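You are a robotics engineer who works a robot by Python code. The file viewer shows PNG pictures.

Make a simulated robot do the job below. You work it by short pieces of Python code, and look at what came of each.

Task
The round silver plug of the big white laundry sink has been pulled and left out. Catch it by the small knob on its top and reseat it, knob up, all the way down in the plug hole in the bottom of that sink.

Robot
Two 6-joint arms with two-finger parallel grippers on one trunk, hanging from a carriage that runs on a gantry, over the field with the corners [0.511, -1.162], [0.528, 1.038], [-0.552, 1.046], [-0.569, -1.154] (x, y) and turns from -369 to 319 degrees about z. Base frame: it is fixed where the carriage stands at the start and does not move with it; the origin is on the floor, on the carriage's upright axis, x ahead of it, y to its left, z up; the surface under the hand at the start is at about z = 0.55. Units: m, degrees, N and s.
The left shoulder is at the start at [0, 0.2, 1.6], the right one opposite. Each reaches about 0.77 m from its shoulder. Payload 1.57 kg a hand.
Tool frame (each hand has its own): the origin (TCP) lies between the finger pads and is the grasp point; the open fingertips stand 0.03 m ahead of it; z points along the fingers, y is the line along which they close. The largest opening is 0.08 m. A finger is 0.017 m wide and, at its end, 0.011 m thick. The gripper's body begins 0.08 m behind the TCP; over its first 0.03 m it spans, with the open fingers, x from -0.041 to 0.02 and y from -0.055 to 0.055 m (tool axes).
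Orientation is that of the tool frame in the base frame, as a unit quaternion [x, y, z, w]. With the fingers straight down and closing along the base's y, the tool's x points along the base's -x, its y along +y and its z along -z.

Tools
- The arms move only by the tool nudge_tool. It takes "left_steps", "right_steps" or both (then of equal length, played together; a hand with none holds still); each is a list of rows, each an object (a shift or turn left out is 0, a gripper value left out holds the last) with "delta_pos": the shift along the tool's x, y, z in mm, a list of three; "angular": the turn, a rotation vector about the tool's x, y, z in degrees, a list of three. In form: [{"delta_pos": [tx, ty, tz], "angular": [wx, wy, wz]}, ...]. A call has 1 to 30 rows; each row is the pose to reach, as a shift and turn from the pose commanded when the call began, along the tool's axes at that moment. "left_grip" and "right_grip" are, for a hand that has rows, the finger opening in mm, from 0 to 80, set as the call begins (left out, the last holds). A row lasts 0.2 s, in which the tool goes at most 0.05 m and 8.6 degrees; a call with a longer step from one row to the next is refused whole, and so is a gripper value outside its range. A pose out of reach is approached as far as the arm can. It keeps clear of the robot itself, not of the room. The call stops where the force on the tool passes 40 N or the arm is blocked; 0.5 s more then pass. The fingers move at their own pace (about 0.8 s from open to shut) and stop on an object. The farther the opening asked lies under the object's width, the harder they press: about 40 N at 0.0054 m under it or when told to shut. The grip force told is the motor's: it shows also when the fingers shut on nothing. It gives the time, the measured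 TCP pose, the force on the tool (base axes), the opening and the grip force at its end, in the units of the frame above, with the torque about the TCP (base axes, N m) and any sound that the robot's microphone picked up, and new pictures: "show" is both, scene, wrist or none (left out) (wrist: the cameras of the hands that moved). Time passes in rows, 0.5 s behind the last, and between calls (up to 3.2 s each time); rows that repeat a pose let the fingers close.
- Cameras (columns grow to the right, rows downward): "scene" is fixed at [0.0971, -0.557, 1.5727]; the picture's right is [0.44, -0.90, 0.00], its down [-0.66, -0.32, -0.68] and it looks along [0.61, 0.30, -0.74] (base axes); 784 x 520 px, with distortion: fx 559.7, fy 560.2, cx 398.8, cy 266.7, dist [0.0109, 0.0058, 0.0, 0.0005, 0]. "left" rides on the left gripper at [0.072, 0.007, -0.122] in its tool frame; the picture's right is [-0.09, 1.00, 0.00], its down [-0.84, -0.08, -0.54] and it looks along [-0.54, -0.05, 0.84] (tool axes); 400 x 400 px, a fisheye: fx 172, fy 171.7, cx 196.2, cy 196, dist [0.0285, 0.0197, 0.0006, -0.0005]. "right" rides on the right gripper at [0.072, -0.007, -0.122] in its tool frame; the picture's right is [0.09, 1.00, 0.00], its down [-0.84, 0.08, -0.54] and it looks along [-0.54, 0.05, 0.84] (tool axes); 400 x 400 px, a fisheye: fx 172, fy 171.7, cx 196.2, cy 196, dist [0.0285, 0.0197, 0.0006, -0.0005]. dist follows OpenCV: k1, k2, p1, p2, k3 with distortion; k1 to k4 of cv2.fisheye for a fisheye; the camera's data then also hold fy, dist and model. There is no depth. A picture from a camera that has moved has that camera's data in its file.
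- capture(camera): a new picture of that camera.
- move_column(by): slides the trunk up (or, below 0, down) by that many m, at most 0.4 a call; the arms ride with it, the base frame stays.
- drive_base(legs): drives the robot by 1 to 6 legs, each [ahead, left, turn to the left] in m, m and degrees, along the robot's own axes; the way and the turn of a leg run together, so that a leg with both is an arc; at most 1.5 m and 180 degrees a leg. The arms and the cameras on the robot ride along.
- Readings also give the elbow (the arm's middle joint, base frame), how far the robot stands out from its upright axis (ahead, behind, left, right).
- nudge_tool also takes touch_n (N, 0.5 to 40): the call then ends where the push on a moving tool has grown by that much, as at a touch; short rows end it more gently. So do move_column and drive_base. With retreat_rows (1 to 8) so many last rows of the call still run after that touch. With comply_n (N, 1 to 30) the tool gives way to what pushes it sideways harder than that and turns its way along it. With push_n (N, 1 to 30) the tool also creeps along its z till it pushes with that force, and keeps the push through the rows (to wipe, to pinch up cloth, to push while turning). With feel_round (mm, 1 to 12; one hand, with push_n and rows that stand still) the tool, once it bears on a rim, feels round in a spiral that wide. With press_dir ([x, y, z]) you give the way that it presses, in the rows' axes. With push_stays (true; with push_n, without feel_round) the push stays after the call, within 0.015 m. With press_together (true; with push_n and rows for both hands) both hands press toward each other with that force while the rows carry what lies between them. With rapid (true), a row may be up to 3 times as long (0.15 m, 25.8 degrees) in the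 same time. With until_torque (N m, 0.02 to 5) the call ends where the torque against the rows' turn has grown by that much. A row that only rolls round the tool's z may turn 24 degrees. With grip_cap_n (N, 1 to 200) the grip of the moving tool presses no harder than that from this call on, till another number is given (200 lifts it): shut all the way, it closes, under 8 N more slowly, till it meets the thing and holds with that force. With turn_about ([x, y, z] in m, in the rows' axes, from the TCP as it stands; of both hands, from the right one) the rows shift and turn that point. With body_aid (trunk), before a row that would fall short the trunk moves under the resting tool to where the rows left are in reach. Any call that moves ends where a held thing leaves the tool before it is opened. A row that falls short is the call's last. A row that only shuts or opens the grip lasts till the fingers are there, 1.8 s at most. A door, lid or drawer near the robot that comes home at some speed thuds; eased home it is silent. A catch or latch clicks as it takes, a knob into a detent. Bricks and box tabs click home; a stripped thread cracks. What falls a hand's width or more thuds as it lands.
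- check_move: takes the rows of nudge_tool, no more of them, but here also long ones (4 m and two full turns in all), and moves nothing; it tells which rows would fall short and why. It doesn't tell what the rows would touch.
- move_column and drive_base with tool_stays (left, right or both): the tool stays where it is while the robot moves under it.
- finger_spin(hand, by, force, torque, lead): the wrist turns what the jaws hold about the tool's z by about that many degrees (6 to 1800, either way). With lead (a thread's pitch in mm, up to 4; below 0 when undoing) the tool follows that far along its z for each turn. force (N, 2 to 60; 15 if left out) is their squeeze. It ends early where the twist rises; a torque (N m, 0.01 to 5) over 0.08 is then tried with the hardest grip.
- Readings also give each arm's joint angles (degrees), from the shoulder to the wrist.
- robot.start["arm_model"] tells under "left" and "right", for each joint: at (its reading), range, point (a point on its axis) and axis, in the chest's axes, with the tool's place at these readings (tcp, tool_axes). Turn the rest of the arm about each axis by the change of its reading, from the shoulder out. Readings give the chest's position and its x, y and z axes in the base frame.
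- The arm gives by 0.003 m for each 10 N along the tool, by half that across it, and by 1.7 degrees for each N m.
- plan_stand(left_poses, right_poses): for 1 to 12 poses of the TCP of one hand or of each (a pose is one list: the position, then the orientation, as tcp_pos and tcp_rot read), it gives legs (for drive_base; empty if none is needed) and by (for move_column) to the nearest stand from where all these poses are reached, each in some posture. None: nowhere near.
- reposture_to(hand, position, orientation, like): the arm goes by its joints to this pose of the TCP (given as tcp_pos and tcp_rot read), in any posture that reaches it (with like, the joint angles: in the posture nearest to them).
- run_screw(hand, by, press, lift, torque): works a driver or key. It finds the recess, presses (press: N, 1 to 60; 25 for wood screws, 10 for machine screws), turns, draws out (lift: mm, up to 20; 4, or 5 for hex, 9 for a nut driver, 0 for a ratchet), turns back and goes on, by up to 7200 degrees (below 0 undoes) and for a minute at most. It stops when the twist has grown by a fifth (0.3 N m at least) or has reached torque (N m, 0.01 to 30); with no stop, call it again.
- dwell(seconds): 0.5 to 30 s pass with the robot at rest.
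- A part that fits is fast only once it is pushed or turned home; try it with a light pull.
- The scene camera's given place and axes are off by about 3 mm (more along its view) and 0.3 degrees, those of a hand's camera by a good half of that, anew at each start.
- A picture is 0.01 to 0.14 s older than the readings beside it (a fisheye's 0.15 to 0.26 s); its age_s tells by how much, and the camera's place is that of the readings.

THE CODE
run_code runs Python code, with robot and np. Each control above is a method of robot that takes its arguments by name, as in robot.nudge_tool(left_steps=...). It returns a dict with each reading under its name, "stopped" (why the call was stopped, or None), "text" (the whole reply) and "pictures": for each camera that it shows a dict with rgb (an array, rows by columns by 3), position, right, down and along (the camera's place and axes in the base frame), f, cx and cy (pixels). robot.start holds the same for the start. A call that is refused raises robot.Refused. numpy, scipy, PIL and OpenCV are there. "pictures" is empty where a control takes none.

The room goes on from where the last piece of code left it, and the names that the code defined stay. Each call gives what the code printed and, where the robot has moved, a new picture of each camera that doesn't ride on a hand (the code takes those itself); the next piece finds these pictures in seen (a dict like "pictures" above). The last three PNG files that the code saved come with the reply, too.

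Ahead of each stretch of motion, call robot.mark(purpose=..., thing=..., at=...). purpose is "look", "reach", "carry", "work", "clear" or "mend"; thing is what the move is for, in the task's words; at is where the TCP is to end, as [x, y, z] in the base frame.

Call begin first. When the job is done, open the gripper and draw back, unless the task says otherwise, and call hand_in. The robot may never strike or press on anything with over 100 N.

Request:
begin()

```text
The code runs in /workdir/runs/start0.
time: 0.0
left_tcp_pos: [0.2288, 0.1986, 1.0437]
left_tcp_rot: [0.0, 0.969, 0.001, 0.248]
left_force: [-0.8, -0.9, -0.4]
left_ft_torque: [-0.02, 0.03, 0.0]
left_gripper_width: 0.08
left_gripper_force: 0.1
left_joint angles: [0.0, -26.4, 0.0, 106.7, 0.0, -51.6, 0.0]
left_elbow: [-0.1066, 0.199, 1.3139]
right_tcp_pos: [0.3767, -0.4002, 1.0437]
right_tcp_rot: [-0.001, 1.0, 0.001, 0.0]
right_force: [0.4, -0.3, 0.7]
right_ft_torque: [0.0, 0.0, 0.02]
right_gripper_width: 0.0802
right_gripper_force: 0.1
right_joint angles: [28.1, 50.0, 0.0, 5.0, 0.0, -55.0, -28.1]
right_elbow: [0.2259, -0.317, 1.4315]
trunk travel left (down, up): [-0.599, 0.037]
robot x, y, heading: [-0.0001, -0.001, -0.0]
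stands out: [0.426, 0.157, 0.263, 0.456]
chest position: [0.0004, 0.0002, 1.5997]
chest axes: [[1.0, 0.0, 0.0], [0.0, 1.0, 0.0], [0.0, 0.0, 1.0]]
at 0 s; pictures: scene
```

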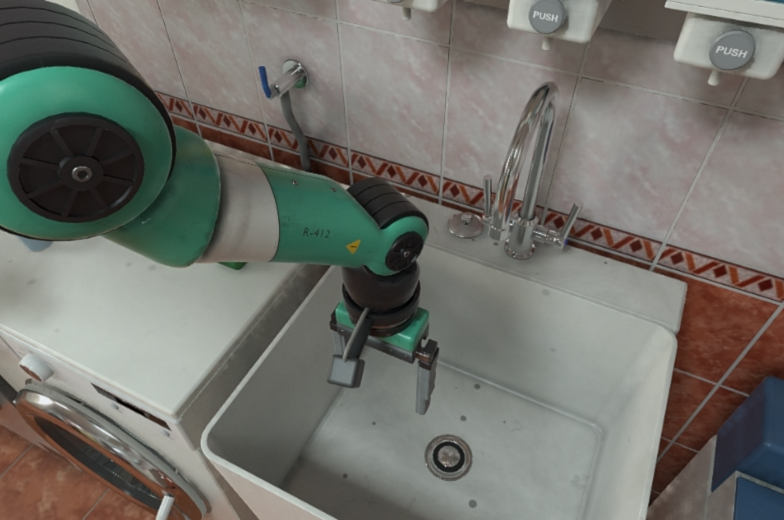

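```python
from PIL import Image
import cv2, json
print({k:v for k,v in robot.start.items() if k not in ('pictures','text')})
P={}
for c in ['scene','right','left']:
    r=robot.capture(camera=c)
    p=r['pictures'][c]; P[c]=p
    print(c,{k:v for k,v in p.items() if k!='rgb'})
im=Image.fromarray(P['scene']['rgb'])
a=im.crop((420,170,540,270)).resize((840,700),Image.LANCZOS)
b=im.crop((390,410,510,510)).resize((840,700),Image.LANCZOS)
o=Image.new('RGB',(1680,700));o.paste(a,(0,0));o.paste(b,(840,0));o.save('s.png')
Image.fromarray(P['right']['rgb']).resize((1000,1000),Image.LANCZOS).save('r.png')
Image.fromarray(P['left']['rgb']).resize((1000,1000),Image.LANCZOS).save('l.png')
```

```text
{'stopped': None, 'time': 0.0, 'left_tcp_pos': [0.2288, 0.1986, 1.0437], 'left_tcp_rot': [0.0, 0.969, 0.001, 0.248], 'left_force': [-0.8, -0.9, -0.4], 'left_ft_torque': [-0.02, 0.03, 0.0], 'left_gripper_width': 0.08, 'left_gripper_force': 0.1, 'left_joint angles': [0.0, -26.4, 0.0, 106.7, 0.0, -51.6, 0.0], 'left_elbow': [-0.1066, 0.199, 1.3139], 'right_tcp_pos': [0.3767, -0.4002, 1.0437], 'right_tcp_rot': [-0.001, 1.0, 0.001, 0.0], 'right_force': [0.4, -0.3, 0.7], 'right_ft_torque': [0.0, 0.0, 0.02], 'right_gripper_width': 0.0802, 'right_gripper_force': 0.1, 'right_joint angles': [28.1, 50.0, 0.0, 5.0, 0.0, -55.0, -28.1], 'right_elbow': [0.2259, -0.317, 1.4315], 'trunk travel left (down, up)': [-0.599, 0.037], 'robot x, y, heading': [-0.0001, -0.001, -0.0], 'stands out': [0.426, 0.157, 0.263, 0.456], 'chest position': [0.0004, 0.0002, 1.5997], 'chest axes': [[1.0, 0.0, 0.0], [0.0, 1.0, 0.0], [0.0, 0.0, 1.0]], 'arm_model': {'left': {'at': [0.0, -26.42, 0.0, 106.71, -0.02, -51.57, 0.01], 'range': [[-107.0, 107.0], [-66.0, 124.0], [0.0, 0.0], [2.0, 147.0], [-164.0, 164.0], [-55.0, 115.0],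 [-172.0, 172.0]], 'point': [[0.0, 0.1996, 0.0952], [0.0, 0.1996, 0.0], [-0.0404, 0.1996, -0.0814], [-0.1048, 0.1996, -0.2861], [-0.0363, 0.1996, -0.3317], [0.1212, 0.1996, -0.3587], [0.1549, 0.1996, -0.4201]], 'axis': [[0.0, 0.0, 1.0], [0.0, -1.0, 0.0], [0.0, 0.0, 0.0], [0.0, -1.0, 0.0], [-0.9857, 0.0, 0.1687], [-0.0001, -1.0, -0.0004], [-0.4804, -0.0003, 0.8771]], 'slides': [False, False, False, False, False, False, False], 'tcp': [0.2293, 0.1996, -0.5561], 'tool_axes': [[-0.8771, 0.0002, -0.4804], [0.0, 1.0, 0.0003], [0.4804, 0.0003, -0.8771]]}, 'right': {'at': [28.11, 49.98, 0.0, 5.03, -0.01, -55.0, -28.11], 'range': [[-107.0, 107.0], [-66.0, 124.0], [0.0, 0.0], [2.0, 147.0], [-164.0, 164.0], [-55.0, 115.0], [-172.0, 172.0]], 'point': [[0.0, -0.1996, 0.0952], [0.0, -0.1996, 0.0], [0.0614, -0.2324, -0.0584], [0.2236, -0.319, -0.1692], [0.261, -0.339, -0.2397], [0.3766, -0.4007, -0.3314], [0.3766, -0.4007, -0.4014]], 'axis': [[0.0, 0.0, -1.0], [-0.4711, -0.8821, 0.0], [0.0, 0.0, 0.0], [-0.4711, -0.8821, 0.0], [0.7227, -0.386, -0.5734], [-0.4711, -0.8821, 0.0001], [0.0001, -0.0002, -1.0]], 'slides': [False, False, False, False, False, False, False], 'tcp': [0.3766, -0.4007, -0.5564], 'tool_axes': [[-1.0, 0.0, -0.0001], [0.0, 1.0, -0.0002], [0.0001, -0.0002, -1.0]]}}}
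scene {'position': array([ 0.0971, -0.557 ,  1.5727]), 'right': array([ 0.4377, -0.8991,  0.    ]), 'down': array([-0.6627, -0.3226, -0.6758]), 'along': array([ 0.6076,  0.2958, -0.7371]), 'f': 559.7, 'cx': 398.8, 'cy': 266.7, 'fy': 560.2, 'dist': array([0.0109, 0.0058, 0.    , 0.0005, 0.    ]), 'model': 'radial', 'age_s': 0.097}
right {'position': array([ 0.306 , -0.4055,  1.1643]), 'right': array([-0.0928,  0.9956, -0.0012]), 'down': array([0.8361, 0.0786, 0.5428]), 'along': array([ 0.5406,  0.0494, -0.8398]), 'f': 172.0, 'cx': 196.2, 'cy': 196.0, 'fy': 171.7, 'dist': array([ 0.0285,  0.0197,  0.0006, -0.0005]), 'model': 'fisheye', 'age_s': 0.208}
left {'position': array([0.1071, 0.2068, 1.1162]), 'right': array([0.0811, 0.9957, 0.0443]), 'down': array([ 0.4729, -0.0776,  0.8776]), 'along': array([ 0.8774, -0.0502, -0.4772]), 'f': 172.0, 'cx': 196.2, 'cy': 196.0, 'fy': 171.7, 'dist': array([ 0.0285,  0.0197,  0.0006, -0.0005]), 'model': 'fisheye', 'age_s': 0.195}
at 0 s; pictures: s.png, r.png, l.png
```

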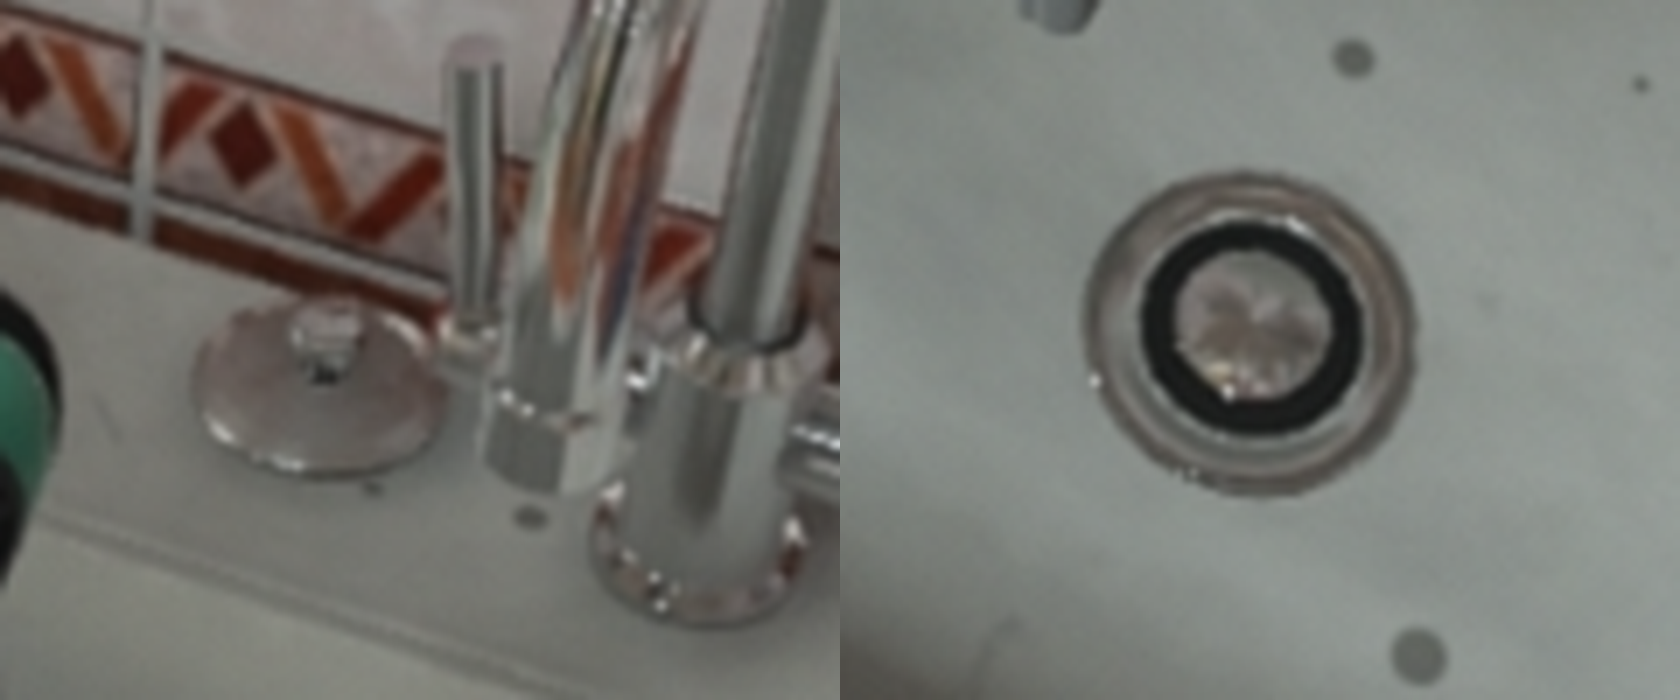

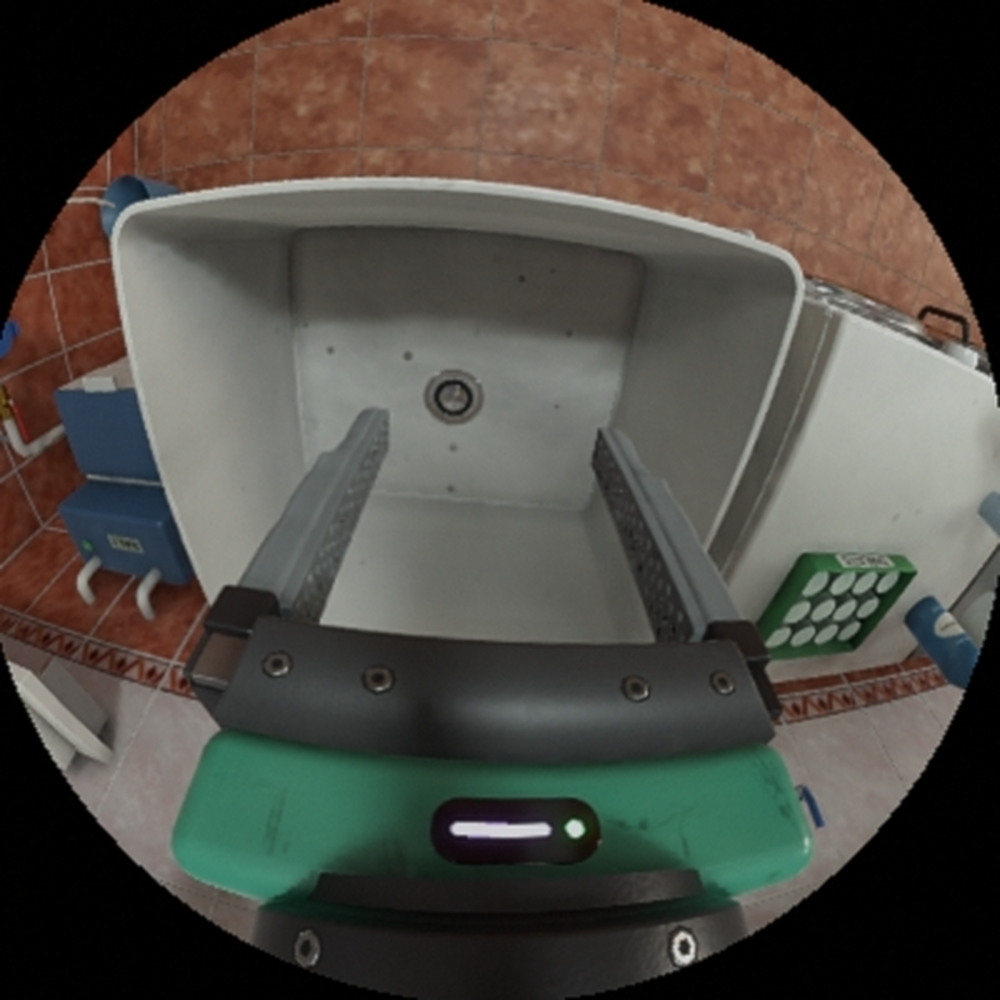

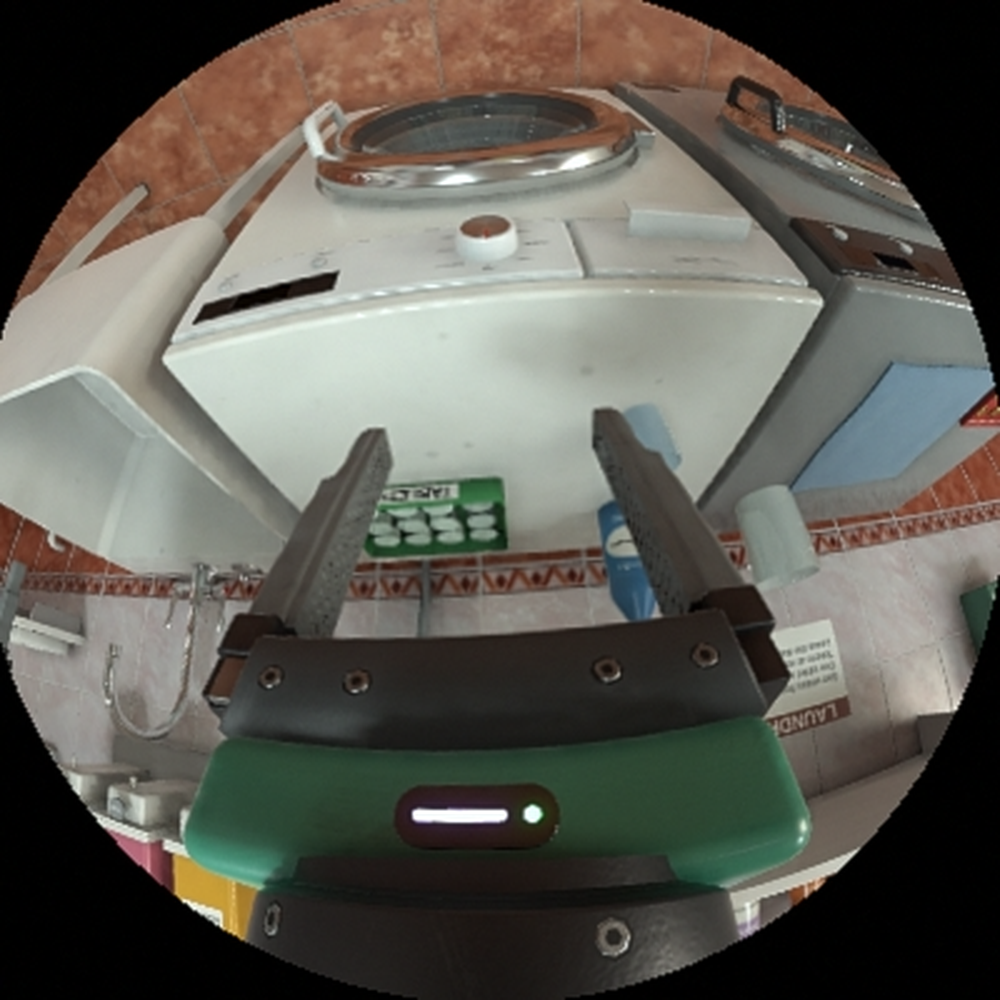

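```python
from scipy.spatial.transform import Rotation as R
def ray(p,u,v):
    K=np.array([[p['f'],0,p['cx']],[0,p['fy'],p['cy']],[0,0,1]])
    pt=np.array([[[u,v]]],float)
    if p['model']=='fisheye':
        x=(u-p['cx'])/p['f'];y=(v-p['cy'])/p['fy'];td=np.hypot(x,y);k=p['dist'];t=td
        for i in range(30):
            f=t*(1+k[0]*t**2+k[1]*t**4+k[2]*t**6+k[3]*t**8)-td
            t-=f/(1+3*k[0]*t**2+5*k[1]*t**4+7*k[2]*t**6+9*k[3]*t**8)
        d=np.array([x/td*np.sin(t),y/td*np.sin(t),np.cos(t)])
    else:
        x,y=cv2.undistortPoints(pt,K,np.array(p['dist'])).ravel();d=np.array([x,y,1])
    d=d[0]*p['right']+d[1]*p['down']+d[2]*p['along']
    return np.array(p['position']),d/np.linalg.norm(d)
def proj(p,X):
    X=np.atleast_2d(X)-p['position']
    c=np.stack([X@p['right'],X@p['down'],X@p['along']],1)
    k=p['dist']
    if p['model']=='fisheye':
        r=np.hypot(c[:,0],c[:,1]);t=np.arctan2(r,c[:,2]);td=t*(1+k[0]*t**2+k[1]*t**4+k[2]*t**6+k[3]*t**8)
        return np.stack([p['cx']+p['f']*td*c[:,0]/r,p['cy']+p['fy']*td*c[:,1]/r],1)
    K=np.array([[p['f'],0,p['cx']],[0,p['fy'],p['cy']],[0,0,1]])
    return cv2.projectPoints(c,np.zeros(3),np.zeros(3),K,np.array(k))[0].reshape(-1,2)
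def tri(*rs):
    A=np.zeros((3,3));b=np.zeros(3)
    for o,d in rs:
        M=np.eye(3)-np.outer(d,d);A+=M;b+=M@o
    X=np.linalg.solve(A,b)
    return X.round(4),[round(float(np.linalg.norm(np.cross(X-o,d))),4) for o,d in rs]
def onz(r,z):
    o,d=r;return (o+d*(z-o[2])/d[2]).round(4)
def onx(r,x):
    o,d=r;return (o+d*(x-o[0])/d[0]).round(4)
def crop(p,box,s,name=None,pts=None):
    im=Image.fromarray(p['rgb']).crop(box);im=im.resize((im.width*s,im.height*s),Image.BICUBIC)
    if pts is not None:
        a=np.array(im)
        for q in proj(p,pts):
            cv2.circle(a,(int(round((q[0]+.5-box[0])*s)),int(round((q[1]+.5-box[1])*s))),1,(0,255,0),-1)
        im=Image.fromarray(a)
    if name: im.save(name)
    return im
S,Rr,L=P['scene'],P['right'],P['left']
f=lambda u,v:(u/2.5-.5,v/2.5-.5)
print('drain',tri(ray(S,390+(1251-840)/7-.5,410+334/7-.5),ray(Rr,*f(453.5,396))))
print('front left corner',tri(ray(S,203,446),ray(Rr,*f(796,260)),ray(L,*f(80,368))))
print('spout end',tri(ray(S,498,236),ray(L,*f(114,646))))
print('tap base',tri(ray(S,519,250),ray(L,*f(203,566))))
print('tap top',tri(ray(S,549,87),ray(L,*f(150,735))))
crop(L,(30,210,120,310),10,'l.png')
crop(Rr,(160,138,202,180),20,'r.png')
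crop(S,(400,0,784,300),4,'s.png')
```

```text
drain (array([ 0.5369, -0.4435,  0.5559]), [0.0031, 0.0031])
front left corner (array([ 0.2731, -0.1814,  0.8645]), [0.0046, 0.0006, 0.0044])
spout end (array([ 0.62  , -0.445 ,  1.0663]), [0.0008, 0.0008])
tap base (array([ 0.8103, -0.4464,  0.8608]), [0.0023, 0.0023])
tap top (array([ 0.738 , -0.4504,  1.2119]), [0.0044, 0.0044])
at 0 s; pictures: l.png, r.png, s.png
```

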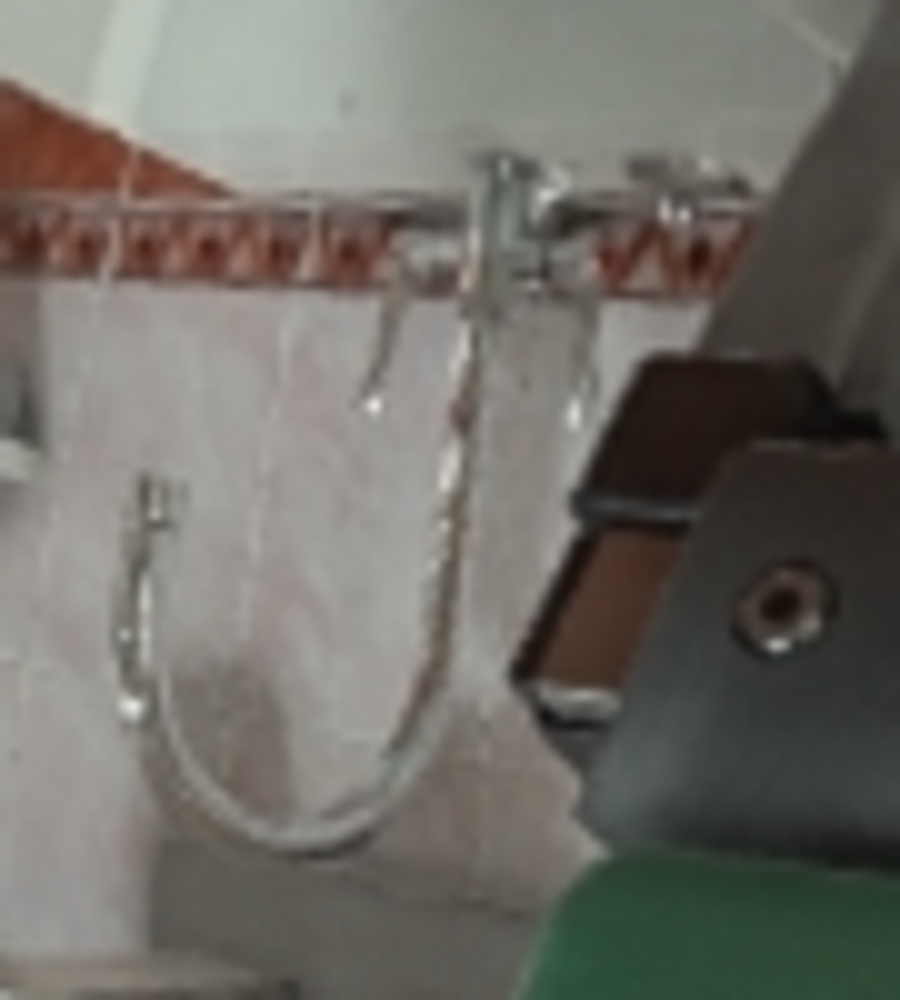

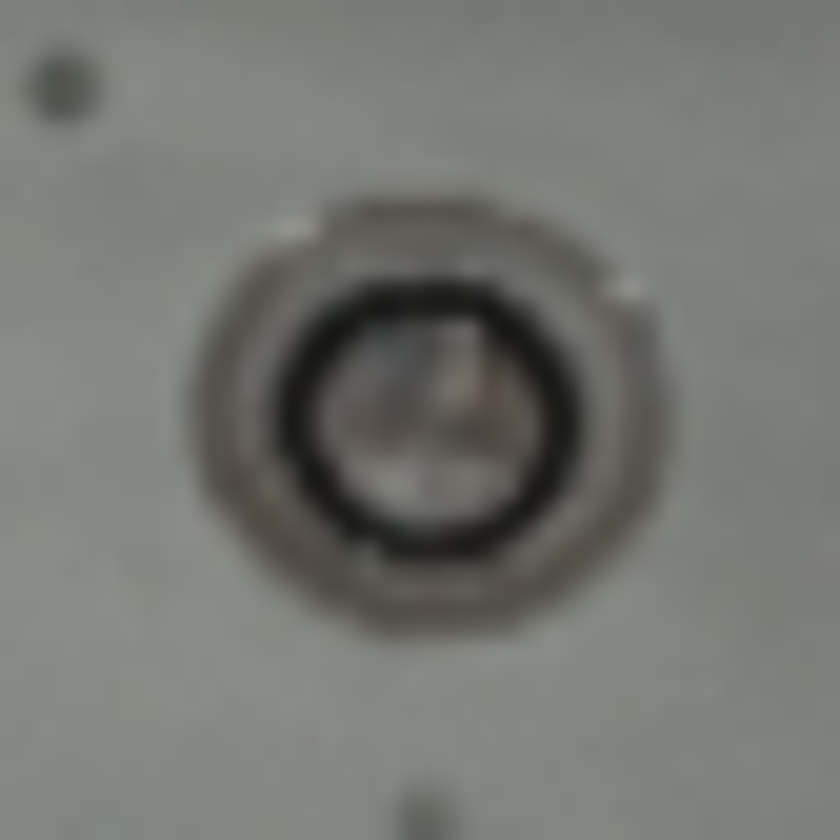

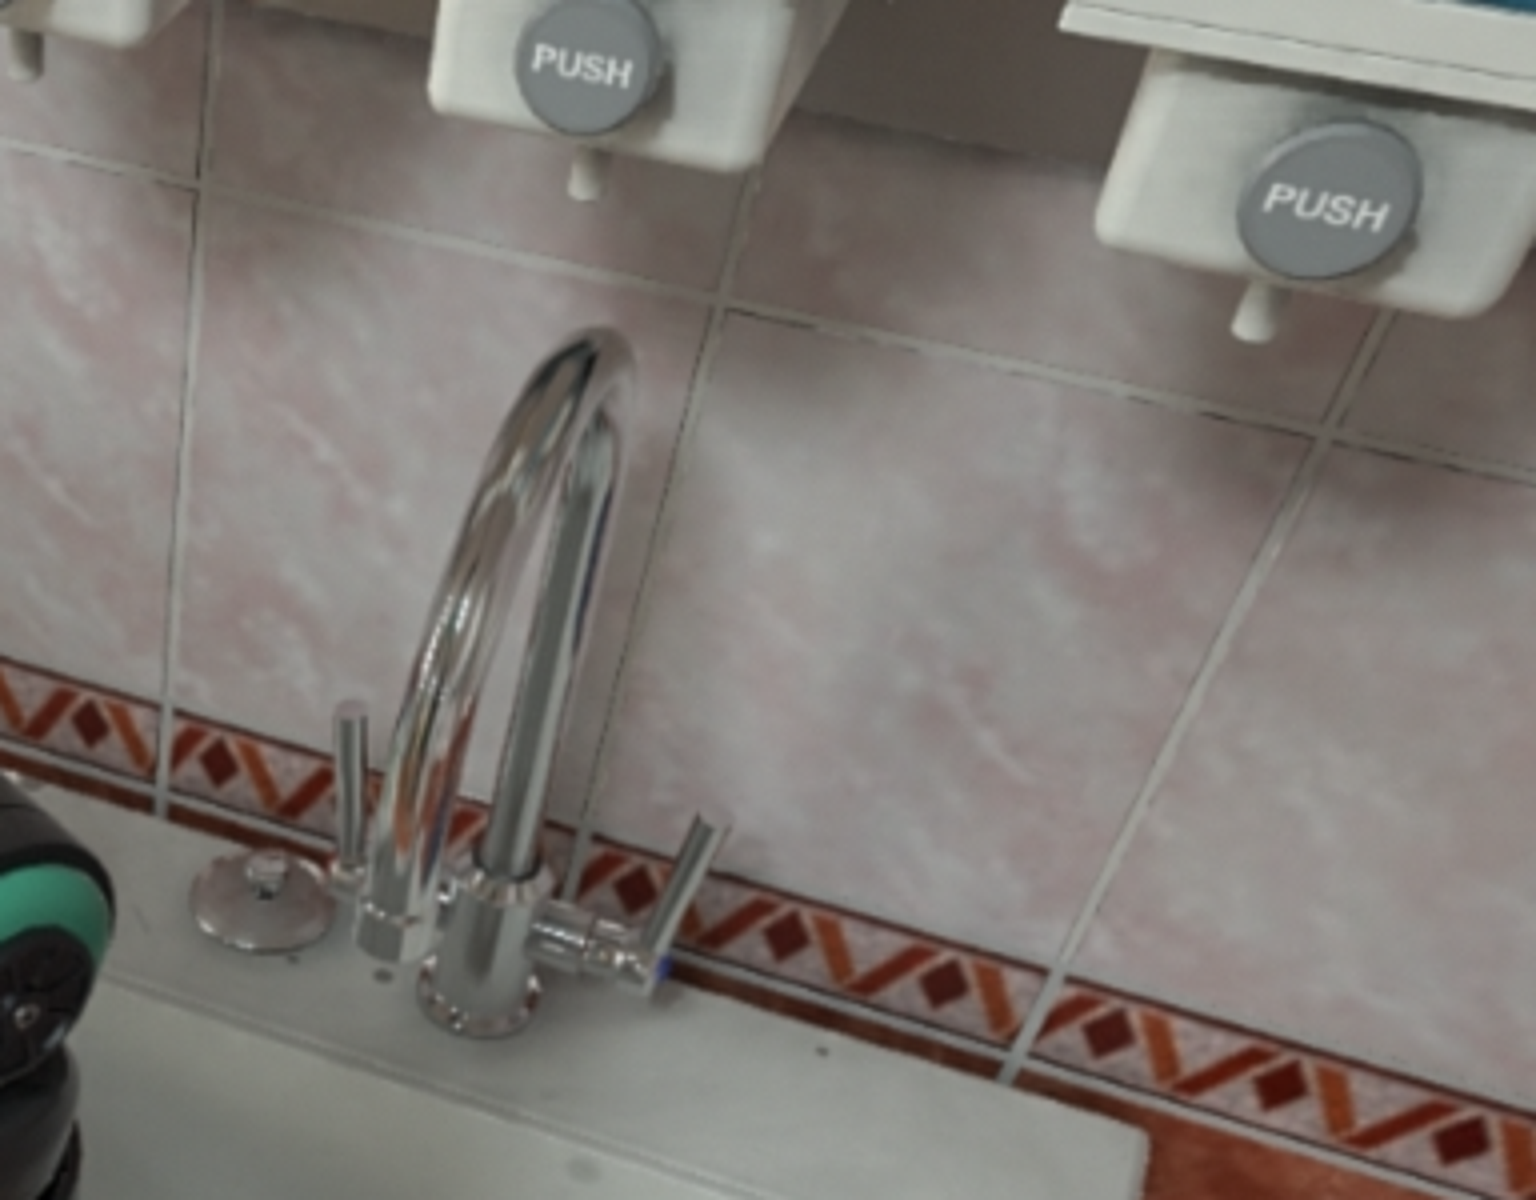

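```python
fs=lambda u,v:(400+u/4-.5,v/4-.5)
fl=lambda u,v:(30+u/10-.5,210+v/10-.5)
print('plug disc',tri(ray(S,*fs(262,900)),ray(L,*fl(690,178))))
print('plug knob',tri(ray(S,*fs(267,868)),ray(L,*fl(678,212))))
print('lever top',tri(ray(S,*fs(350,708)),ray(L,*fl(578,425))))
print('lever base',tri(ray(S,*fs(350,878)),ray(L,*fl(580,278))))
print('r lever top',tri(ray(S,*fs(715,818)),ray(L,*fl(370,410))))
print('tap base',tri(ray(S,*fs(480,992)),ray(L,*fl(512,165))))
for z in (0.85,0.86,0.87):
  print(z,'ledge back',onz(ray(S,*fs(160,817)),z),onz(ray(S,*fs(1140,1130)),z),'front',onz(ray(S,*fs(100,980)),z),onz(ray(S,*fs(760,1195)),z))
  print('plug',onz(ray(S,*fs(191,900)),z),onz(ray(S,*fs(334,900)),z))
# average several frames against the grain
def avg(c,n=8):
    ps=[robot.capture(camera=c)['pictures'][c] for i in range(n)]
    p=dict(ps[-1]);p['rgb']=np.mean([q['rgb'] for q in ps],0).round().astype(np.uint8);return p
S=avg('scene');L=avg('left');Rr=avg('right')
crop(L,(0,200,130,400),6,'l.png')
crop(S,(440,200,495,250),18,'s.png')
crop(S,(420,428,478,486),16,'r.png')
```

```text
plug disc (array([ 0.827 , -0.3375,  0.8637]), [0.0022, 0.0022])
plug knob (array([ 0.8251, -0.339 ,  0.8838]), [0.0036, 0.0036])
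lever top (array([ 0.8096, -0.3704,  0.9975]), [0.0031, 0.0031])
lever base (array([ 0.8024, -0.3817,  0.9209]), [0.0017, 0.0017])
r lever top (array([ 0.8115, -0.5192,  0.9959]), [0.0013, 0.0013])
tap base (array([ 0.8126, -0.4465,  0.8623]), [0.0042, 0.0042])
0.85 ledge back [ 0.8774 -0.2655  0.85  ] [ 0.874  -0.7197  0.85  ] front [ 0.7625 -0.285   0.85  ] [ 0.7677 -0.5832  0.85  ]
plug [ 0.8295 -0.3018  0.85  ] [ 0.8589 -0.3623  0.85  ]
0.86 ledge back [ 0.8666 -0.2695  0.86  ] [ 0.8632 -0.7175  0.86  ] front [ 0.7532 -0.2888  0.86  ] [ 0.7584 -0.5828  0.86  ]
plug [ 0.8193 -0.3054  0.86  ] [ 0.8483 -0.365   0.86  ]
0.87 ledge back [ 0.8558 -0.2736  0.87  ] [ 0.8525 -0.7152  0.87  ] front [ 0.744  -0.2926  0.87  ] [ 0.7491 -0.5825  0.87  ]
plug [ 0.8092 -0.3089  0.87  ] [ 0.8378 -0.3677  0.87  ]
at 0 s; pictures: l.png, s.png, r.png
```

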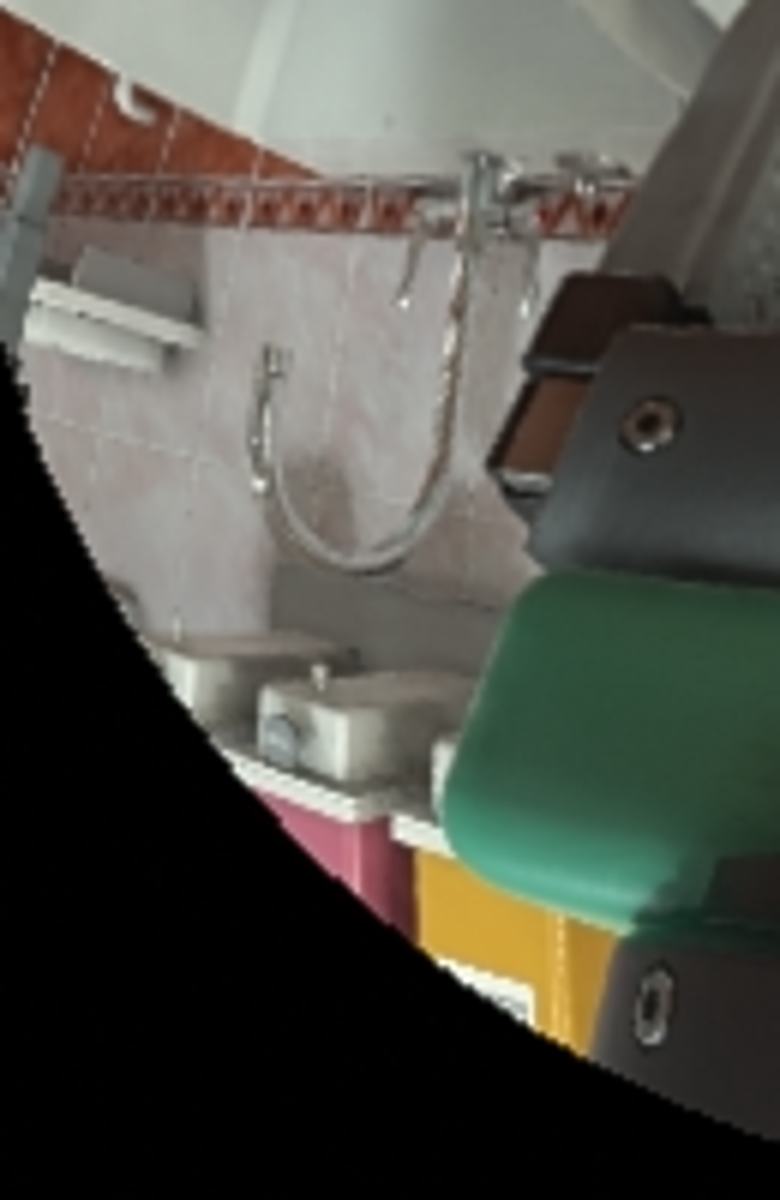

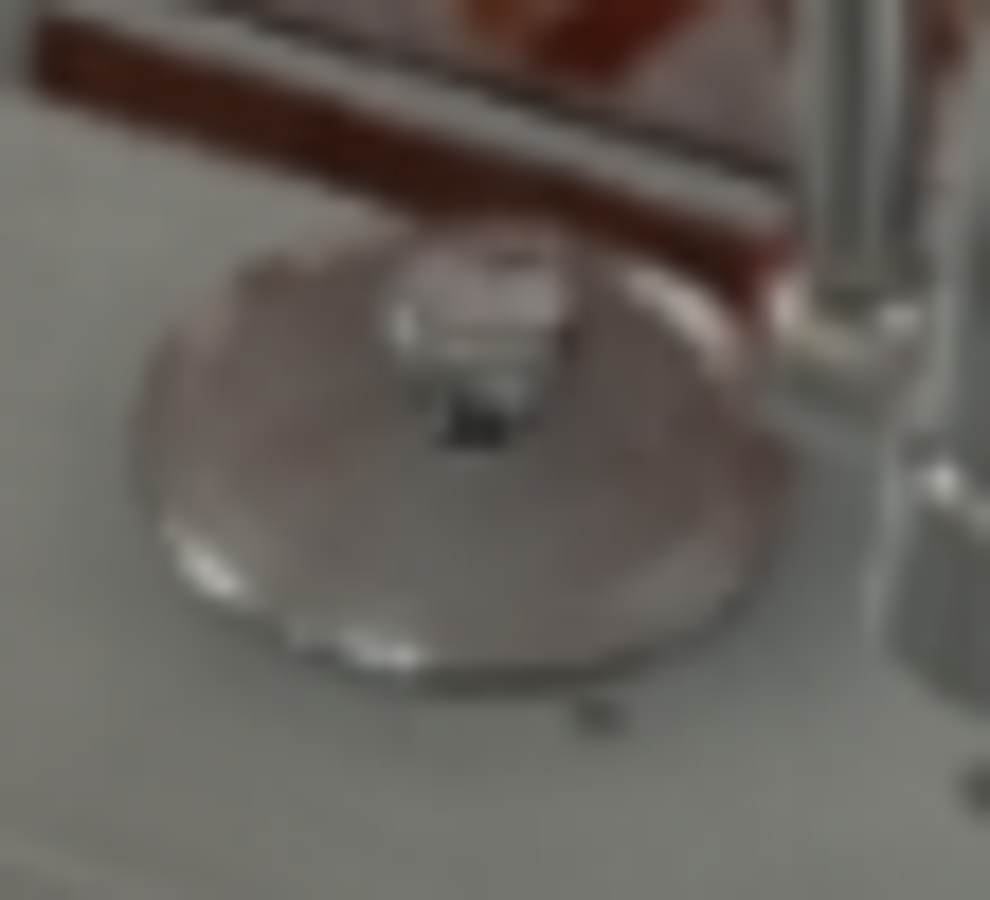

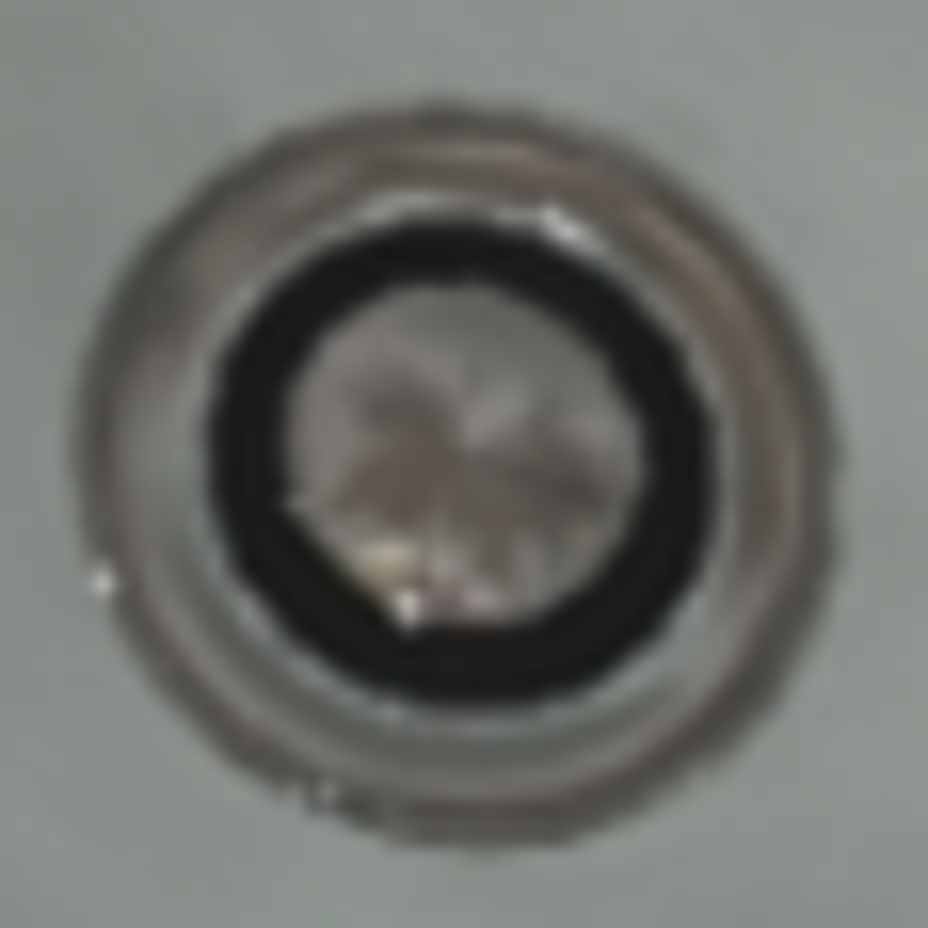

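```python
fl2=lambda u,v:(u/6-.5,200+v/6-.5)
print('nozzle mid',tri(ray(S,*fs(583,195)),ray(L,*fl2(322,665))))
print('nozzle right',tri(ray(S,*fs(1252,335)),ray(L,*fl2(178,620))))
print('button mid',tri(ray(S,*fs(585,65)),ray(L,*fl2(280,742))))
print('nozzle left',onx(ray(S,*fs(24,75)),0.72))
print('washer corner',tri(ray(S,178,418),ray(L,*f(166,352)),ray(Rr,*f(838,312))))
print('washer knob',tri(ray(S,30,368),ray(L,*f(486,226))))
for z in (0.85,):
    print('washer front',onz(ray(L,*f(166,352)),z),onz(ray(L,*f(486,290)),z),onz(ray(L,*f(820,297)),z))
    print('tabs',onz(ray(L,*f(503,482)),z),onz(ray(Rr,*f(803,553)),z+.03))
print('door handle',tri(ray(S,168,500),ray(L,*f(312,125))))
print('valve',onx(ray(S,297,75),0.87))
for x in (0.2,0.22,0.24): print('door',onx(ray(L,*f(480,150)),x),onx(ray(S,30,395),x))
print('rim',[onz(ray(Rr,*f(*q)),0.862) for q in [(125,212),(450,185),(790,258),(760,440),(150,450)]])
print('floor',[onz(ray(Rr,*f(*q)),0.555) for q in [(295,232),(642,258),(600,505),(380,492)]])
```

```text
nozzle mid (array([ 0.6973, -0.4428,  1.2814]), [0.0006, 0.0006])
nozzle right (array([ 0.693 , -0.6128,  1.2838]), [0.0001, 0.0001])
button mid (array([ 0.6613, -0.4431,  1.3322]), [0.0009, 0.0009])
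nozzle left [ 0.72   -0.2628  1.2715]
washer corner (array([ 0.3014, -0.1027,  0.8367]), [0.0035, 0.001, 0.0034])
washer knob (array([0.2795, 0.2043, 0.7798]), [0.0038, 0.0038])
washer front [ 0.2915 -0.0865  0.85  ] [0.2922 0.1994 0.85  ] [0.2966 0.4836 0.85  ]
tabs [0.5746 0.1947 0.85  ] [ 0.5358 -0.0536  0.88  ]
door handle (array([ 0.2373, -0.0039,  0.5093]), [0.0193, 0.0193])
valve [0.87   0.0262 1.0541]
door [0.2    0.2051 0.8128] [ 0.2    -0.0655  1.0331]
door [0.22   0.2047 0.7475] [0.22   0.03   0.9282]
door [0.24   0.2043 0.6821] [0.24   0.1255 0.8234]
rim [array([ 0.2696, -0.6954,  0.862 ]), array([ 0.2697, -0.4361,  0.862 ]), array([ 0.2726, -0.185 ,  0.862 ]), array([ 0.4253, -0.1589,  0.862 ]), array([ 0.4842, -0.7201,  0.862 ])]
floor [array([ 0.2968, -0.6811,  0.555 ]), array([ 0.2975, -0.1993,  0.555 ]), array([ 0.7091, -0.1776,  0.555 ]), array([ 0.7178, -0.5615,  0.555 ])]
at 0 s; pictures: none, as the robot has not moved
```

```python
from scipy.optimize import least_squares
AM=robot.start['arm_model']
def fk(q,side='right'):
    m=AM[side];Rm=np.eye(3);t=np.zeros(3);pts=[]
    for i in range(7):
        p=np.array(m['point'][i]);a=np.array(m['axis'][i])
        pts.append(Rm@p+t)
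        Ri=R.from_rotvec(a*np.radians(q[i]-m['at'][i])).as_matrix()
        t=Rm@(p-Ri@p)+t;Rm=Rm@Ri
    return Rm@np.array(m['tcp'])+t,Rm@np.array(m['tool_axes']).T,np.array(pts)
def Rz(a):return R.from_euler('z',a,degrees=True).as_matrix()
def ori(tilt,yaw):
    t=np.radians(tilt)
    return Rz(yaw)@np.array([[-np.cos(t),0,-np.sin(t)],[0,1,0],[np.sin(t),0,-np.cos(t)]]).T
idx=[0,1,3,4,5,6];rg=np.array(AM['right']['range'])[idx]
def ik(pos,M,chest,h,q0=None):
    pl=Rz(-h)@(np.array(pos)-chest);Ml=Rz(-h)@M
    def res(x):
        q=np.zeros(7);q[idx]=x;p,Mm,_=fk(q)
        return np.r_[(p-pl)*1000,R.from_matrix(Mm.T@Ml).as_rotvec()*200]
    x0=np.array([h+10,20,60,0,-30,0.]) if q0 is None else np.array(q0)[idx]
    s=least_squares(res,np.clip(x0,rg[:,0]+.01,rg[:,1]-.01),bounds=(rg[:,0],rg[:,1]))
    q=np.zeros(7);q[idx]=s.x;pts=fk(q)[2]@Rz(h).T+chest
    return q.round(1),round(np.linalg.norm(s.fun),1),pts[3].round(3),pts[5].round(3)
knob=np.array([0.826,-0.338,0.88]);dr=np.array([0.537,-0.444,0.572])
np.set_printoptions(suppress=True,linewidth=160)
for sh,h in [((0.28,-0.36),45),((0.3,-0.33),50)]:
  c=np.array([*sh,0])-Rz(h)@[0,-0.2,0]
  print('centre',c.round(3),'left tip',(c+Rz(h)@[0.243,0.145,0]).round(3),'riding right',(c+Rz(h)@[0.377,-0.4,0]).round(3))
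  for tilt in (30,35,40):
    for z in (1.48,1.42,1.38):
        M=ori(tilt,-25);print(tilt,'plug',z,*ik(knob-0.024*M[:,2],M,c+[0,0,z],h))
    for z in (1.3,1.25):
        M=ori(tilt,-25);print(tilt,'drain',z,*ik(dr-0.024*M[:,2],M,c+[0,0,z],h))
```

```text
centre [ 0.139 -0.219  0.   ] left tip [0.208 0.056 0.   ] riding right [ 0.688 -0.235  0.   ]
30 plug 1.48 [ 36.5  41.4   0.   14.4 -28.5 -29.5  54.2] 37.7 [ 0.502 -0.326  1.275] [ 0.676 -0.3    1.115]
30 plug 1.42 [ 35.4  47.1   0.   14.4 -26.6 -38.7  52. ] 3.6 [ 0.521 -0.319  1.238] [ 0.709 -0.287  1.097]
30 plug 1.38 [ 35.3  39.8   0.   39.  -20.6 -55.   43.1] 6.8 [ 0.496 -0.322  1.169] [ 0.717 -0.285  1.09 ]
30 drain 1.3 [ 57.4   0.6   0.   35.4 -43.5  -9.1  54.1] 0.0 [ 0.315 -0.368  0.997] [ 0.424 -0.391  0.788]
30 drain 1.25 [ 57.4 -11.7   0.   67.8 -13.7 -27.4  23.2] 0.0 [ 0.252 -0.354  0.947] [ 0.424 -0.391  0.788]
35 plug 1.48 [ 35.3  39.9   0.   14.4 -38.2 -26.9  63.8] 35.2 [ 0.496 -0.323  1.269] [ 0.665 -0.294  1.104]
35 plug 1.42 [ 33.9  43.    0.   19.7 -33.2 -38.1  58.2] 0.0 [ 0.507 -0.315  1.221] [ 0.697 -0.278  1.084]
35 plug 1.38 [ 33.9  33.9   0.   48.3 -24.4 -55.   45.3] 1.9 [ 0.473 -0.322  1.147] [ 0.697 -0.278  1.082]
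35 drain 1.3 [  55.6    3.     0.    25.1 -126.4  -10.2  138.7] 0.0 [ 0.328 -0.369  0.999] [ 0.408 -0.384  0.776]
35 drain 1.25 [ 55.6 -12.8   0.   64.8 -25.2 -19.5  35.7] 0.0 [ 0.246 -0.353  0.947] [ 0.408 -0.384  0.776]
40 plug 1.48 [ 34.1  38.3   0.   14.4 -49.7 -25.   75.3] 34.6 [ 0.49  -0.319  1.263] [ 0.654 -0.288  1.094]
40 plug 1.42 [ 32.5  38.2   0.   26.3 -39.8 -37.8  63.8] 0.0 [ 0.488 -0.313  1.202] [ 0.681 -0.27   1.071]
40 plug 1.38 [ 32.5  30.5   0.   51.6 -29.6 -52.4  49.6] 0.0 [ 0.458 -0.32   1.136] [ 0.681 -0.27   1.071]
40 drain 1.3 [  54.     5.9    0.    14.4 -150.1  -20.3  164.2] 6.1 [ 0.343 -0.37   1.002] [ 0.393 -0.378  0.77 ]
40 drain 1.25 [ 53.5 -13.1   0.   60.1 -52.3 -13.4  64.3] 0.0 [ 0.244 -0.354  0.947] [ 0.392 -0.376  0.763]
centre [ 0.147 -0.201  0.   ] left tip [0.192 0.078 0.   ] riding right [ 0.696 -0.17   0.   ]
30 plug 1.48 [ 44.6  40.2   0.   14.4 -28.1 -29.   51.5] 21.9 [ 0.52  -0.309  1.27 ] [ 0.692 -0.293  1.107]
30 plug 1.42 [ 43.9  33.9   0.   41.5 -19.5 -50.8  40.2] 0.0 [ 0.495 -0.309  1.187] [ 0.713 -0.285  1.096]
30 plug 1.38 [ 44.1  31.8   0.   50.9 -18.5 -55.   37.5] 19.6 [ 0.487 -0.31   1.14 ] [ 0.714 -0.287  1.077]
30 drain 1.3 [76.4 -1.5  0.  38.1  6.  -6.7 -7.1] 0.0 [ 0.323 -0.341  0.996] [ 0.424 -0.391  0.788]
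30 drain 1.25 [ 76.4 -13.2   0.   69.    1.6 -25.8  -2.6] 0.0 [ 0.267 -0.313  0.947] [ 0.424 -0.391  0.788]
35 plug 1.48 [ 43.4  38.6   0.   14.4 -38.8 -26.   62.3] 19.2 [ 0.513 -0.305  1.264] [ 0.68  -0.286  1.096]
35 plug 1.42 [ 42.5  30.1   0.   45.6 -24.6 -47.8  44.6] 0.0 [ 0.479 -0.306  1.175] [ 0.697 -0.278  1.084]
35 plug 1.38 [ 42.8  26.7   0.   59.  -21.8 -55.   39.6] 10.6 [ 0.464 -0.309  1.124] [ 0.694 -0.28   1.073]
35 drain 1.3 [76.6  0.1  0.  29.3 -9.4  5.6  8. ] 0.0 [ 0.33  -0.345  0.997] [ 0.408 -0.384  0.776]
35 drain 1.25 [ 76.6 -14.4   0.   66.    3.2 -16.6  -4.4] 0.0 [ 0.261 -0.311  0.948] [ 0.408 -0.384  0.776]
40 plug 1.48 [ 42.1  36.8   0.   14.4 -52.  -23.9  75.6] 18.7 [ 0.506 -0.301  1.257] [ 0.666 -0.279  1.084]
40 plug 1.42 [ 41.2  27.2   0.   47.3 -31.  -44.   50.6] 0.0 [ 0.466 -0.304  1.166] [ 0.681 -0.27   1.071]
40 plug 1.38 [ 41.2  23.8   0.   63.2 -25.9 -55.   42.7] 0.1 [ 0.451 -0.306  1.116] [ 0.681 -0.27   1.071]
40 drain 1.3 [76.8  4.8  0.  14.4 -3.3 20.2  1.7] 4.3 [ 0.352 -0.356  1.001] [ 0.393 -0.377  0.768]
40 drain 1.25 [ 76.9 -14.7   0.   61.3  10.2  -6.7 -11.5] 0.0 [ 0.26  -0.31   0.949] [ 0.392 -0.376  0.763]
at 0 s; pictures: none, as the robot has not moved
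```

```python
T=35;Y1=-36
def segd(a,b,c,d):
    A=a+np.linspace(0,1,30)[:,None]*(b-a);B=c+np.linspace(0,1,60)[:,None]*(d-c)
    return np.linalg.norm(A[:,None]-B[None],axis=2).min()
rimF=(np.array([0.278,-0.7,0.865]),np.array([0.28,-0.18,0.865]));rimL=(np.array([0.28,-0.18,0.865]),np.array([0.76,-0.18,0.865]))
def show(sh,h,z1,z2,Y2):
    c=np.array([*sh,0])-Rz(h)@[0,-0.2,0]
    print('== centre',c.round(3),'left tip',(c+Rz(h)@[0.243,0.145,0]).round(3))
    zt=ori(T,Y1)[:,2]
    way=[('p0',np.array([0.535,-0.33,0.92]),Y1,z1),('mid',np.array([0.68,-0.32,0.925]),Y1,z1),('pre',knob-0.05*zt,Y1,z1),('grasp',knob,Y1,z1),('lift',knob+[-0.02,0.012,0.02],Y1,z1),('out',knob+[-0.13,0,0.02],Y1-5,z1),
         ('m',np.array([0.61,-0.39,0.87]),(Y1+Y2)/2,z1),('over',dr+[0,0,0.06+z1-z2],Y2,z1),('low',dr+[0,0,0.06],Y2,z2),('in',dr-[0,0,0.01],Y2,z2)]
    q=[h+20,-20,0,95,0,-40,0]
    for n,p,y,z in way:
        M=ori(T,y);ch=c+[0,0,z];q,e,el,w=ik(p-0.024*M[:,2],M,ch,h,q)
        pts=fk(q)[2]@Rz(h).T+ch;fa=pts[5]+(pts[4]-pts[5])*1.5
        print(n,q,e,el,w,'rim',round(min(segd(fa,pts[5],*rimF),segd(fa,pts[5],*rimL)),3))
show((0.34,-0.2),56,1.445,1.24,-75)
show((0.35,-0.18),58,1.45,1.235,-80)
```

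```text
== centre [ 0.174 -0.088  0.   ] left tip [0.19  0.194 0.   ]
p0 [ 86.2 -33.6   0.  119.5  -4.3 -51.1   7.5] 0.0 [ 0.219 -0.13   1.174] [ 0.419 -0.246  1.124] rim 0.266
mid [ 66.6 -10.8   0.  101.7 -16.4 -55.   29.7] 18.3 [ 0.316 -0.195  1.141] [ 0.548 -0.239  1.111] rim 0.243
pre [ 62.5  15.2   0.   71.7 -19.9 -55.   36. ] 9.5 [ 0.451 -0.212  1.161] [ 0.682 -0.239  1.115] rim 0.257
grasp [ 64.3  25.4   0.   47.3 -22.9 -43.3  40.3] 0.0 [ 0.498 -0.223  1.186] [ 0.71  -0.254  1.084] rim 0.231
lift [ 62.9  17.8   0.   65.  -20.4 -53.1  37.1] 0.0 [ 0.463 -0.215  1.167] [ 0.69  -0.242  1.104] rim 0.247
out [ 66.9  -4.1   0.   91.1 -20.  -55.   36.4] 9.8 [ 0.351 -0.202  1.14 ] [ 0.58  -0.246  1.095] rim 0.239
m [ 77.  -11.    0.   92.6 -23.7 -54.1  43.8] 0.0 [ 0.316 -0.191  1.141] [ 0.529 -0.272  1.074] rim 0.228
over [ 89.6 -10.6   0.   83.8 -29.9 -49.6  56.4] 0.0 [ 0.321 -0.187  1.141] [ 0.5   -0.306  1.041] rim 0.215
low [ 89.6 -10.6   0.   83.8 -29.9 -49.6  56.4] 0.0 [ 0.321 -0.187  0.936] [ 0.5   -0.306  0.836] rim 0.035
in [ 89.6  -1.2   0.   53.4 -44.7 -32.7  75.6] 0.0 [ 0.362 -0.215  0.936] [ 0.5   -0.306  0.766] rim 0.045
== centre [ 0.18  -0.074  0.   ] left tip [0.186 0.209 0.   ]
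p0 [101.6 -32.6   0.  117.9   5.6 -50.6  -9.8] 0.0 [ 0.252 -0.087  1.177] [ 0.419 -0.246  1.124] rim 0.265
mid [ 73.6 -10.9   0.  101.8 -13.5 -55.   24.2] 13.0 [ 0.326 -0.173  1.146] [ 0.553 -0.236  1.116] rim 0.248
pre [ 67.9  14.1   0.   73.  -17.8 -55.   32. ] 5.6 [ 0.454 -0.198  1.164] [ 0.684 -0.238  1.119] rim 0.261
grasp [ 69.6  24.2   0.   48.1 -20.8 -41.7  36.2] 0.0 [ 0.501 -0.211  1.187] [ 0.71  -0.254  1.084] rim 0.231
lift [ 68.4  16.5   0.   65.7 -18.5 -51.4  33.2] 0.0 [ 0.466 -0.201  1.169] [ 0.69  -0.242  1.104] rim 0.247
out [ 73.4  -4.3   0.   91.3 -17.4 -55.   31.3] 4.2 [ 0.36  -0.183  1.145] [ 0.585 -0.245  1.1  ] rim 0.243
m [ 83.8 -10.3   0.   90.7 -22.8 -52.1  41.8] 0.0 [ 0.331 -0.171  1.146] [ 0.534 -0.269  1.074] rim 0.227
over [ 95.3  -8.9   0.   83.5 -29.9 -51.4  56.8] 0.0 [ 0.339 -0.172  1.146] [ 0.512 -0.303  1.051] rim 0.22
low [ 95.3  -8.9   0.   83.5 -29.9 -51.4  56.8] 0.0 [ 0.339 -0.172  0.931] [ 0.512 -0.303  0.836] rim 0.025
in [ 95.3   0.2   0.   53.5 -43.5 -34.5  75.1] 0.0 [ 0.377 -0.201  0.932] [ 0.512 -0.303  0.766] rim 0.032
at 0 s; pictures: none, as the robot has not moved
```

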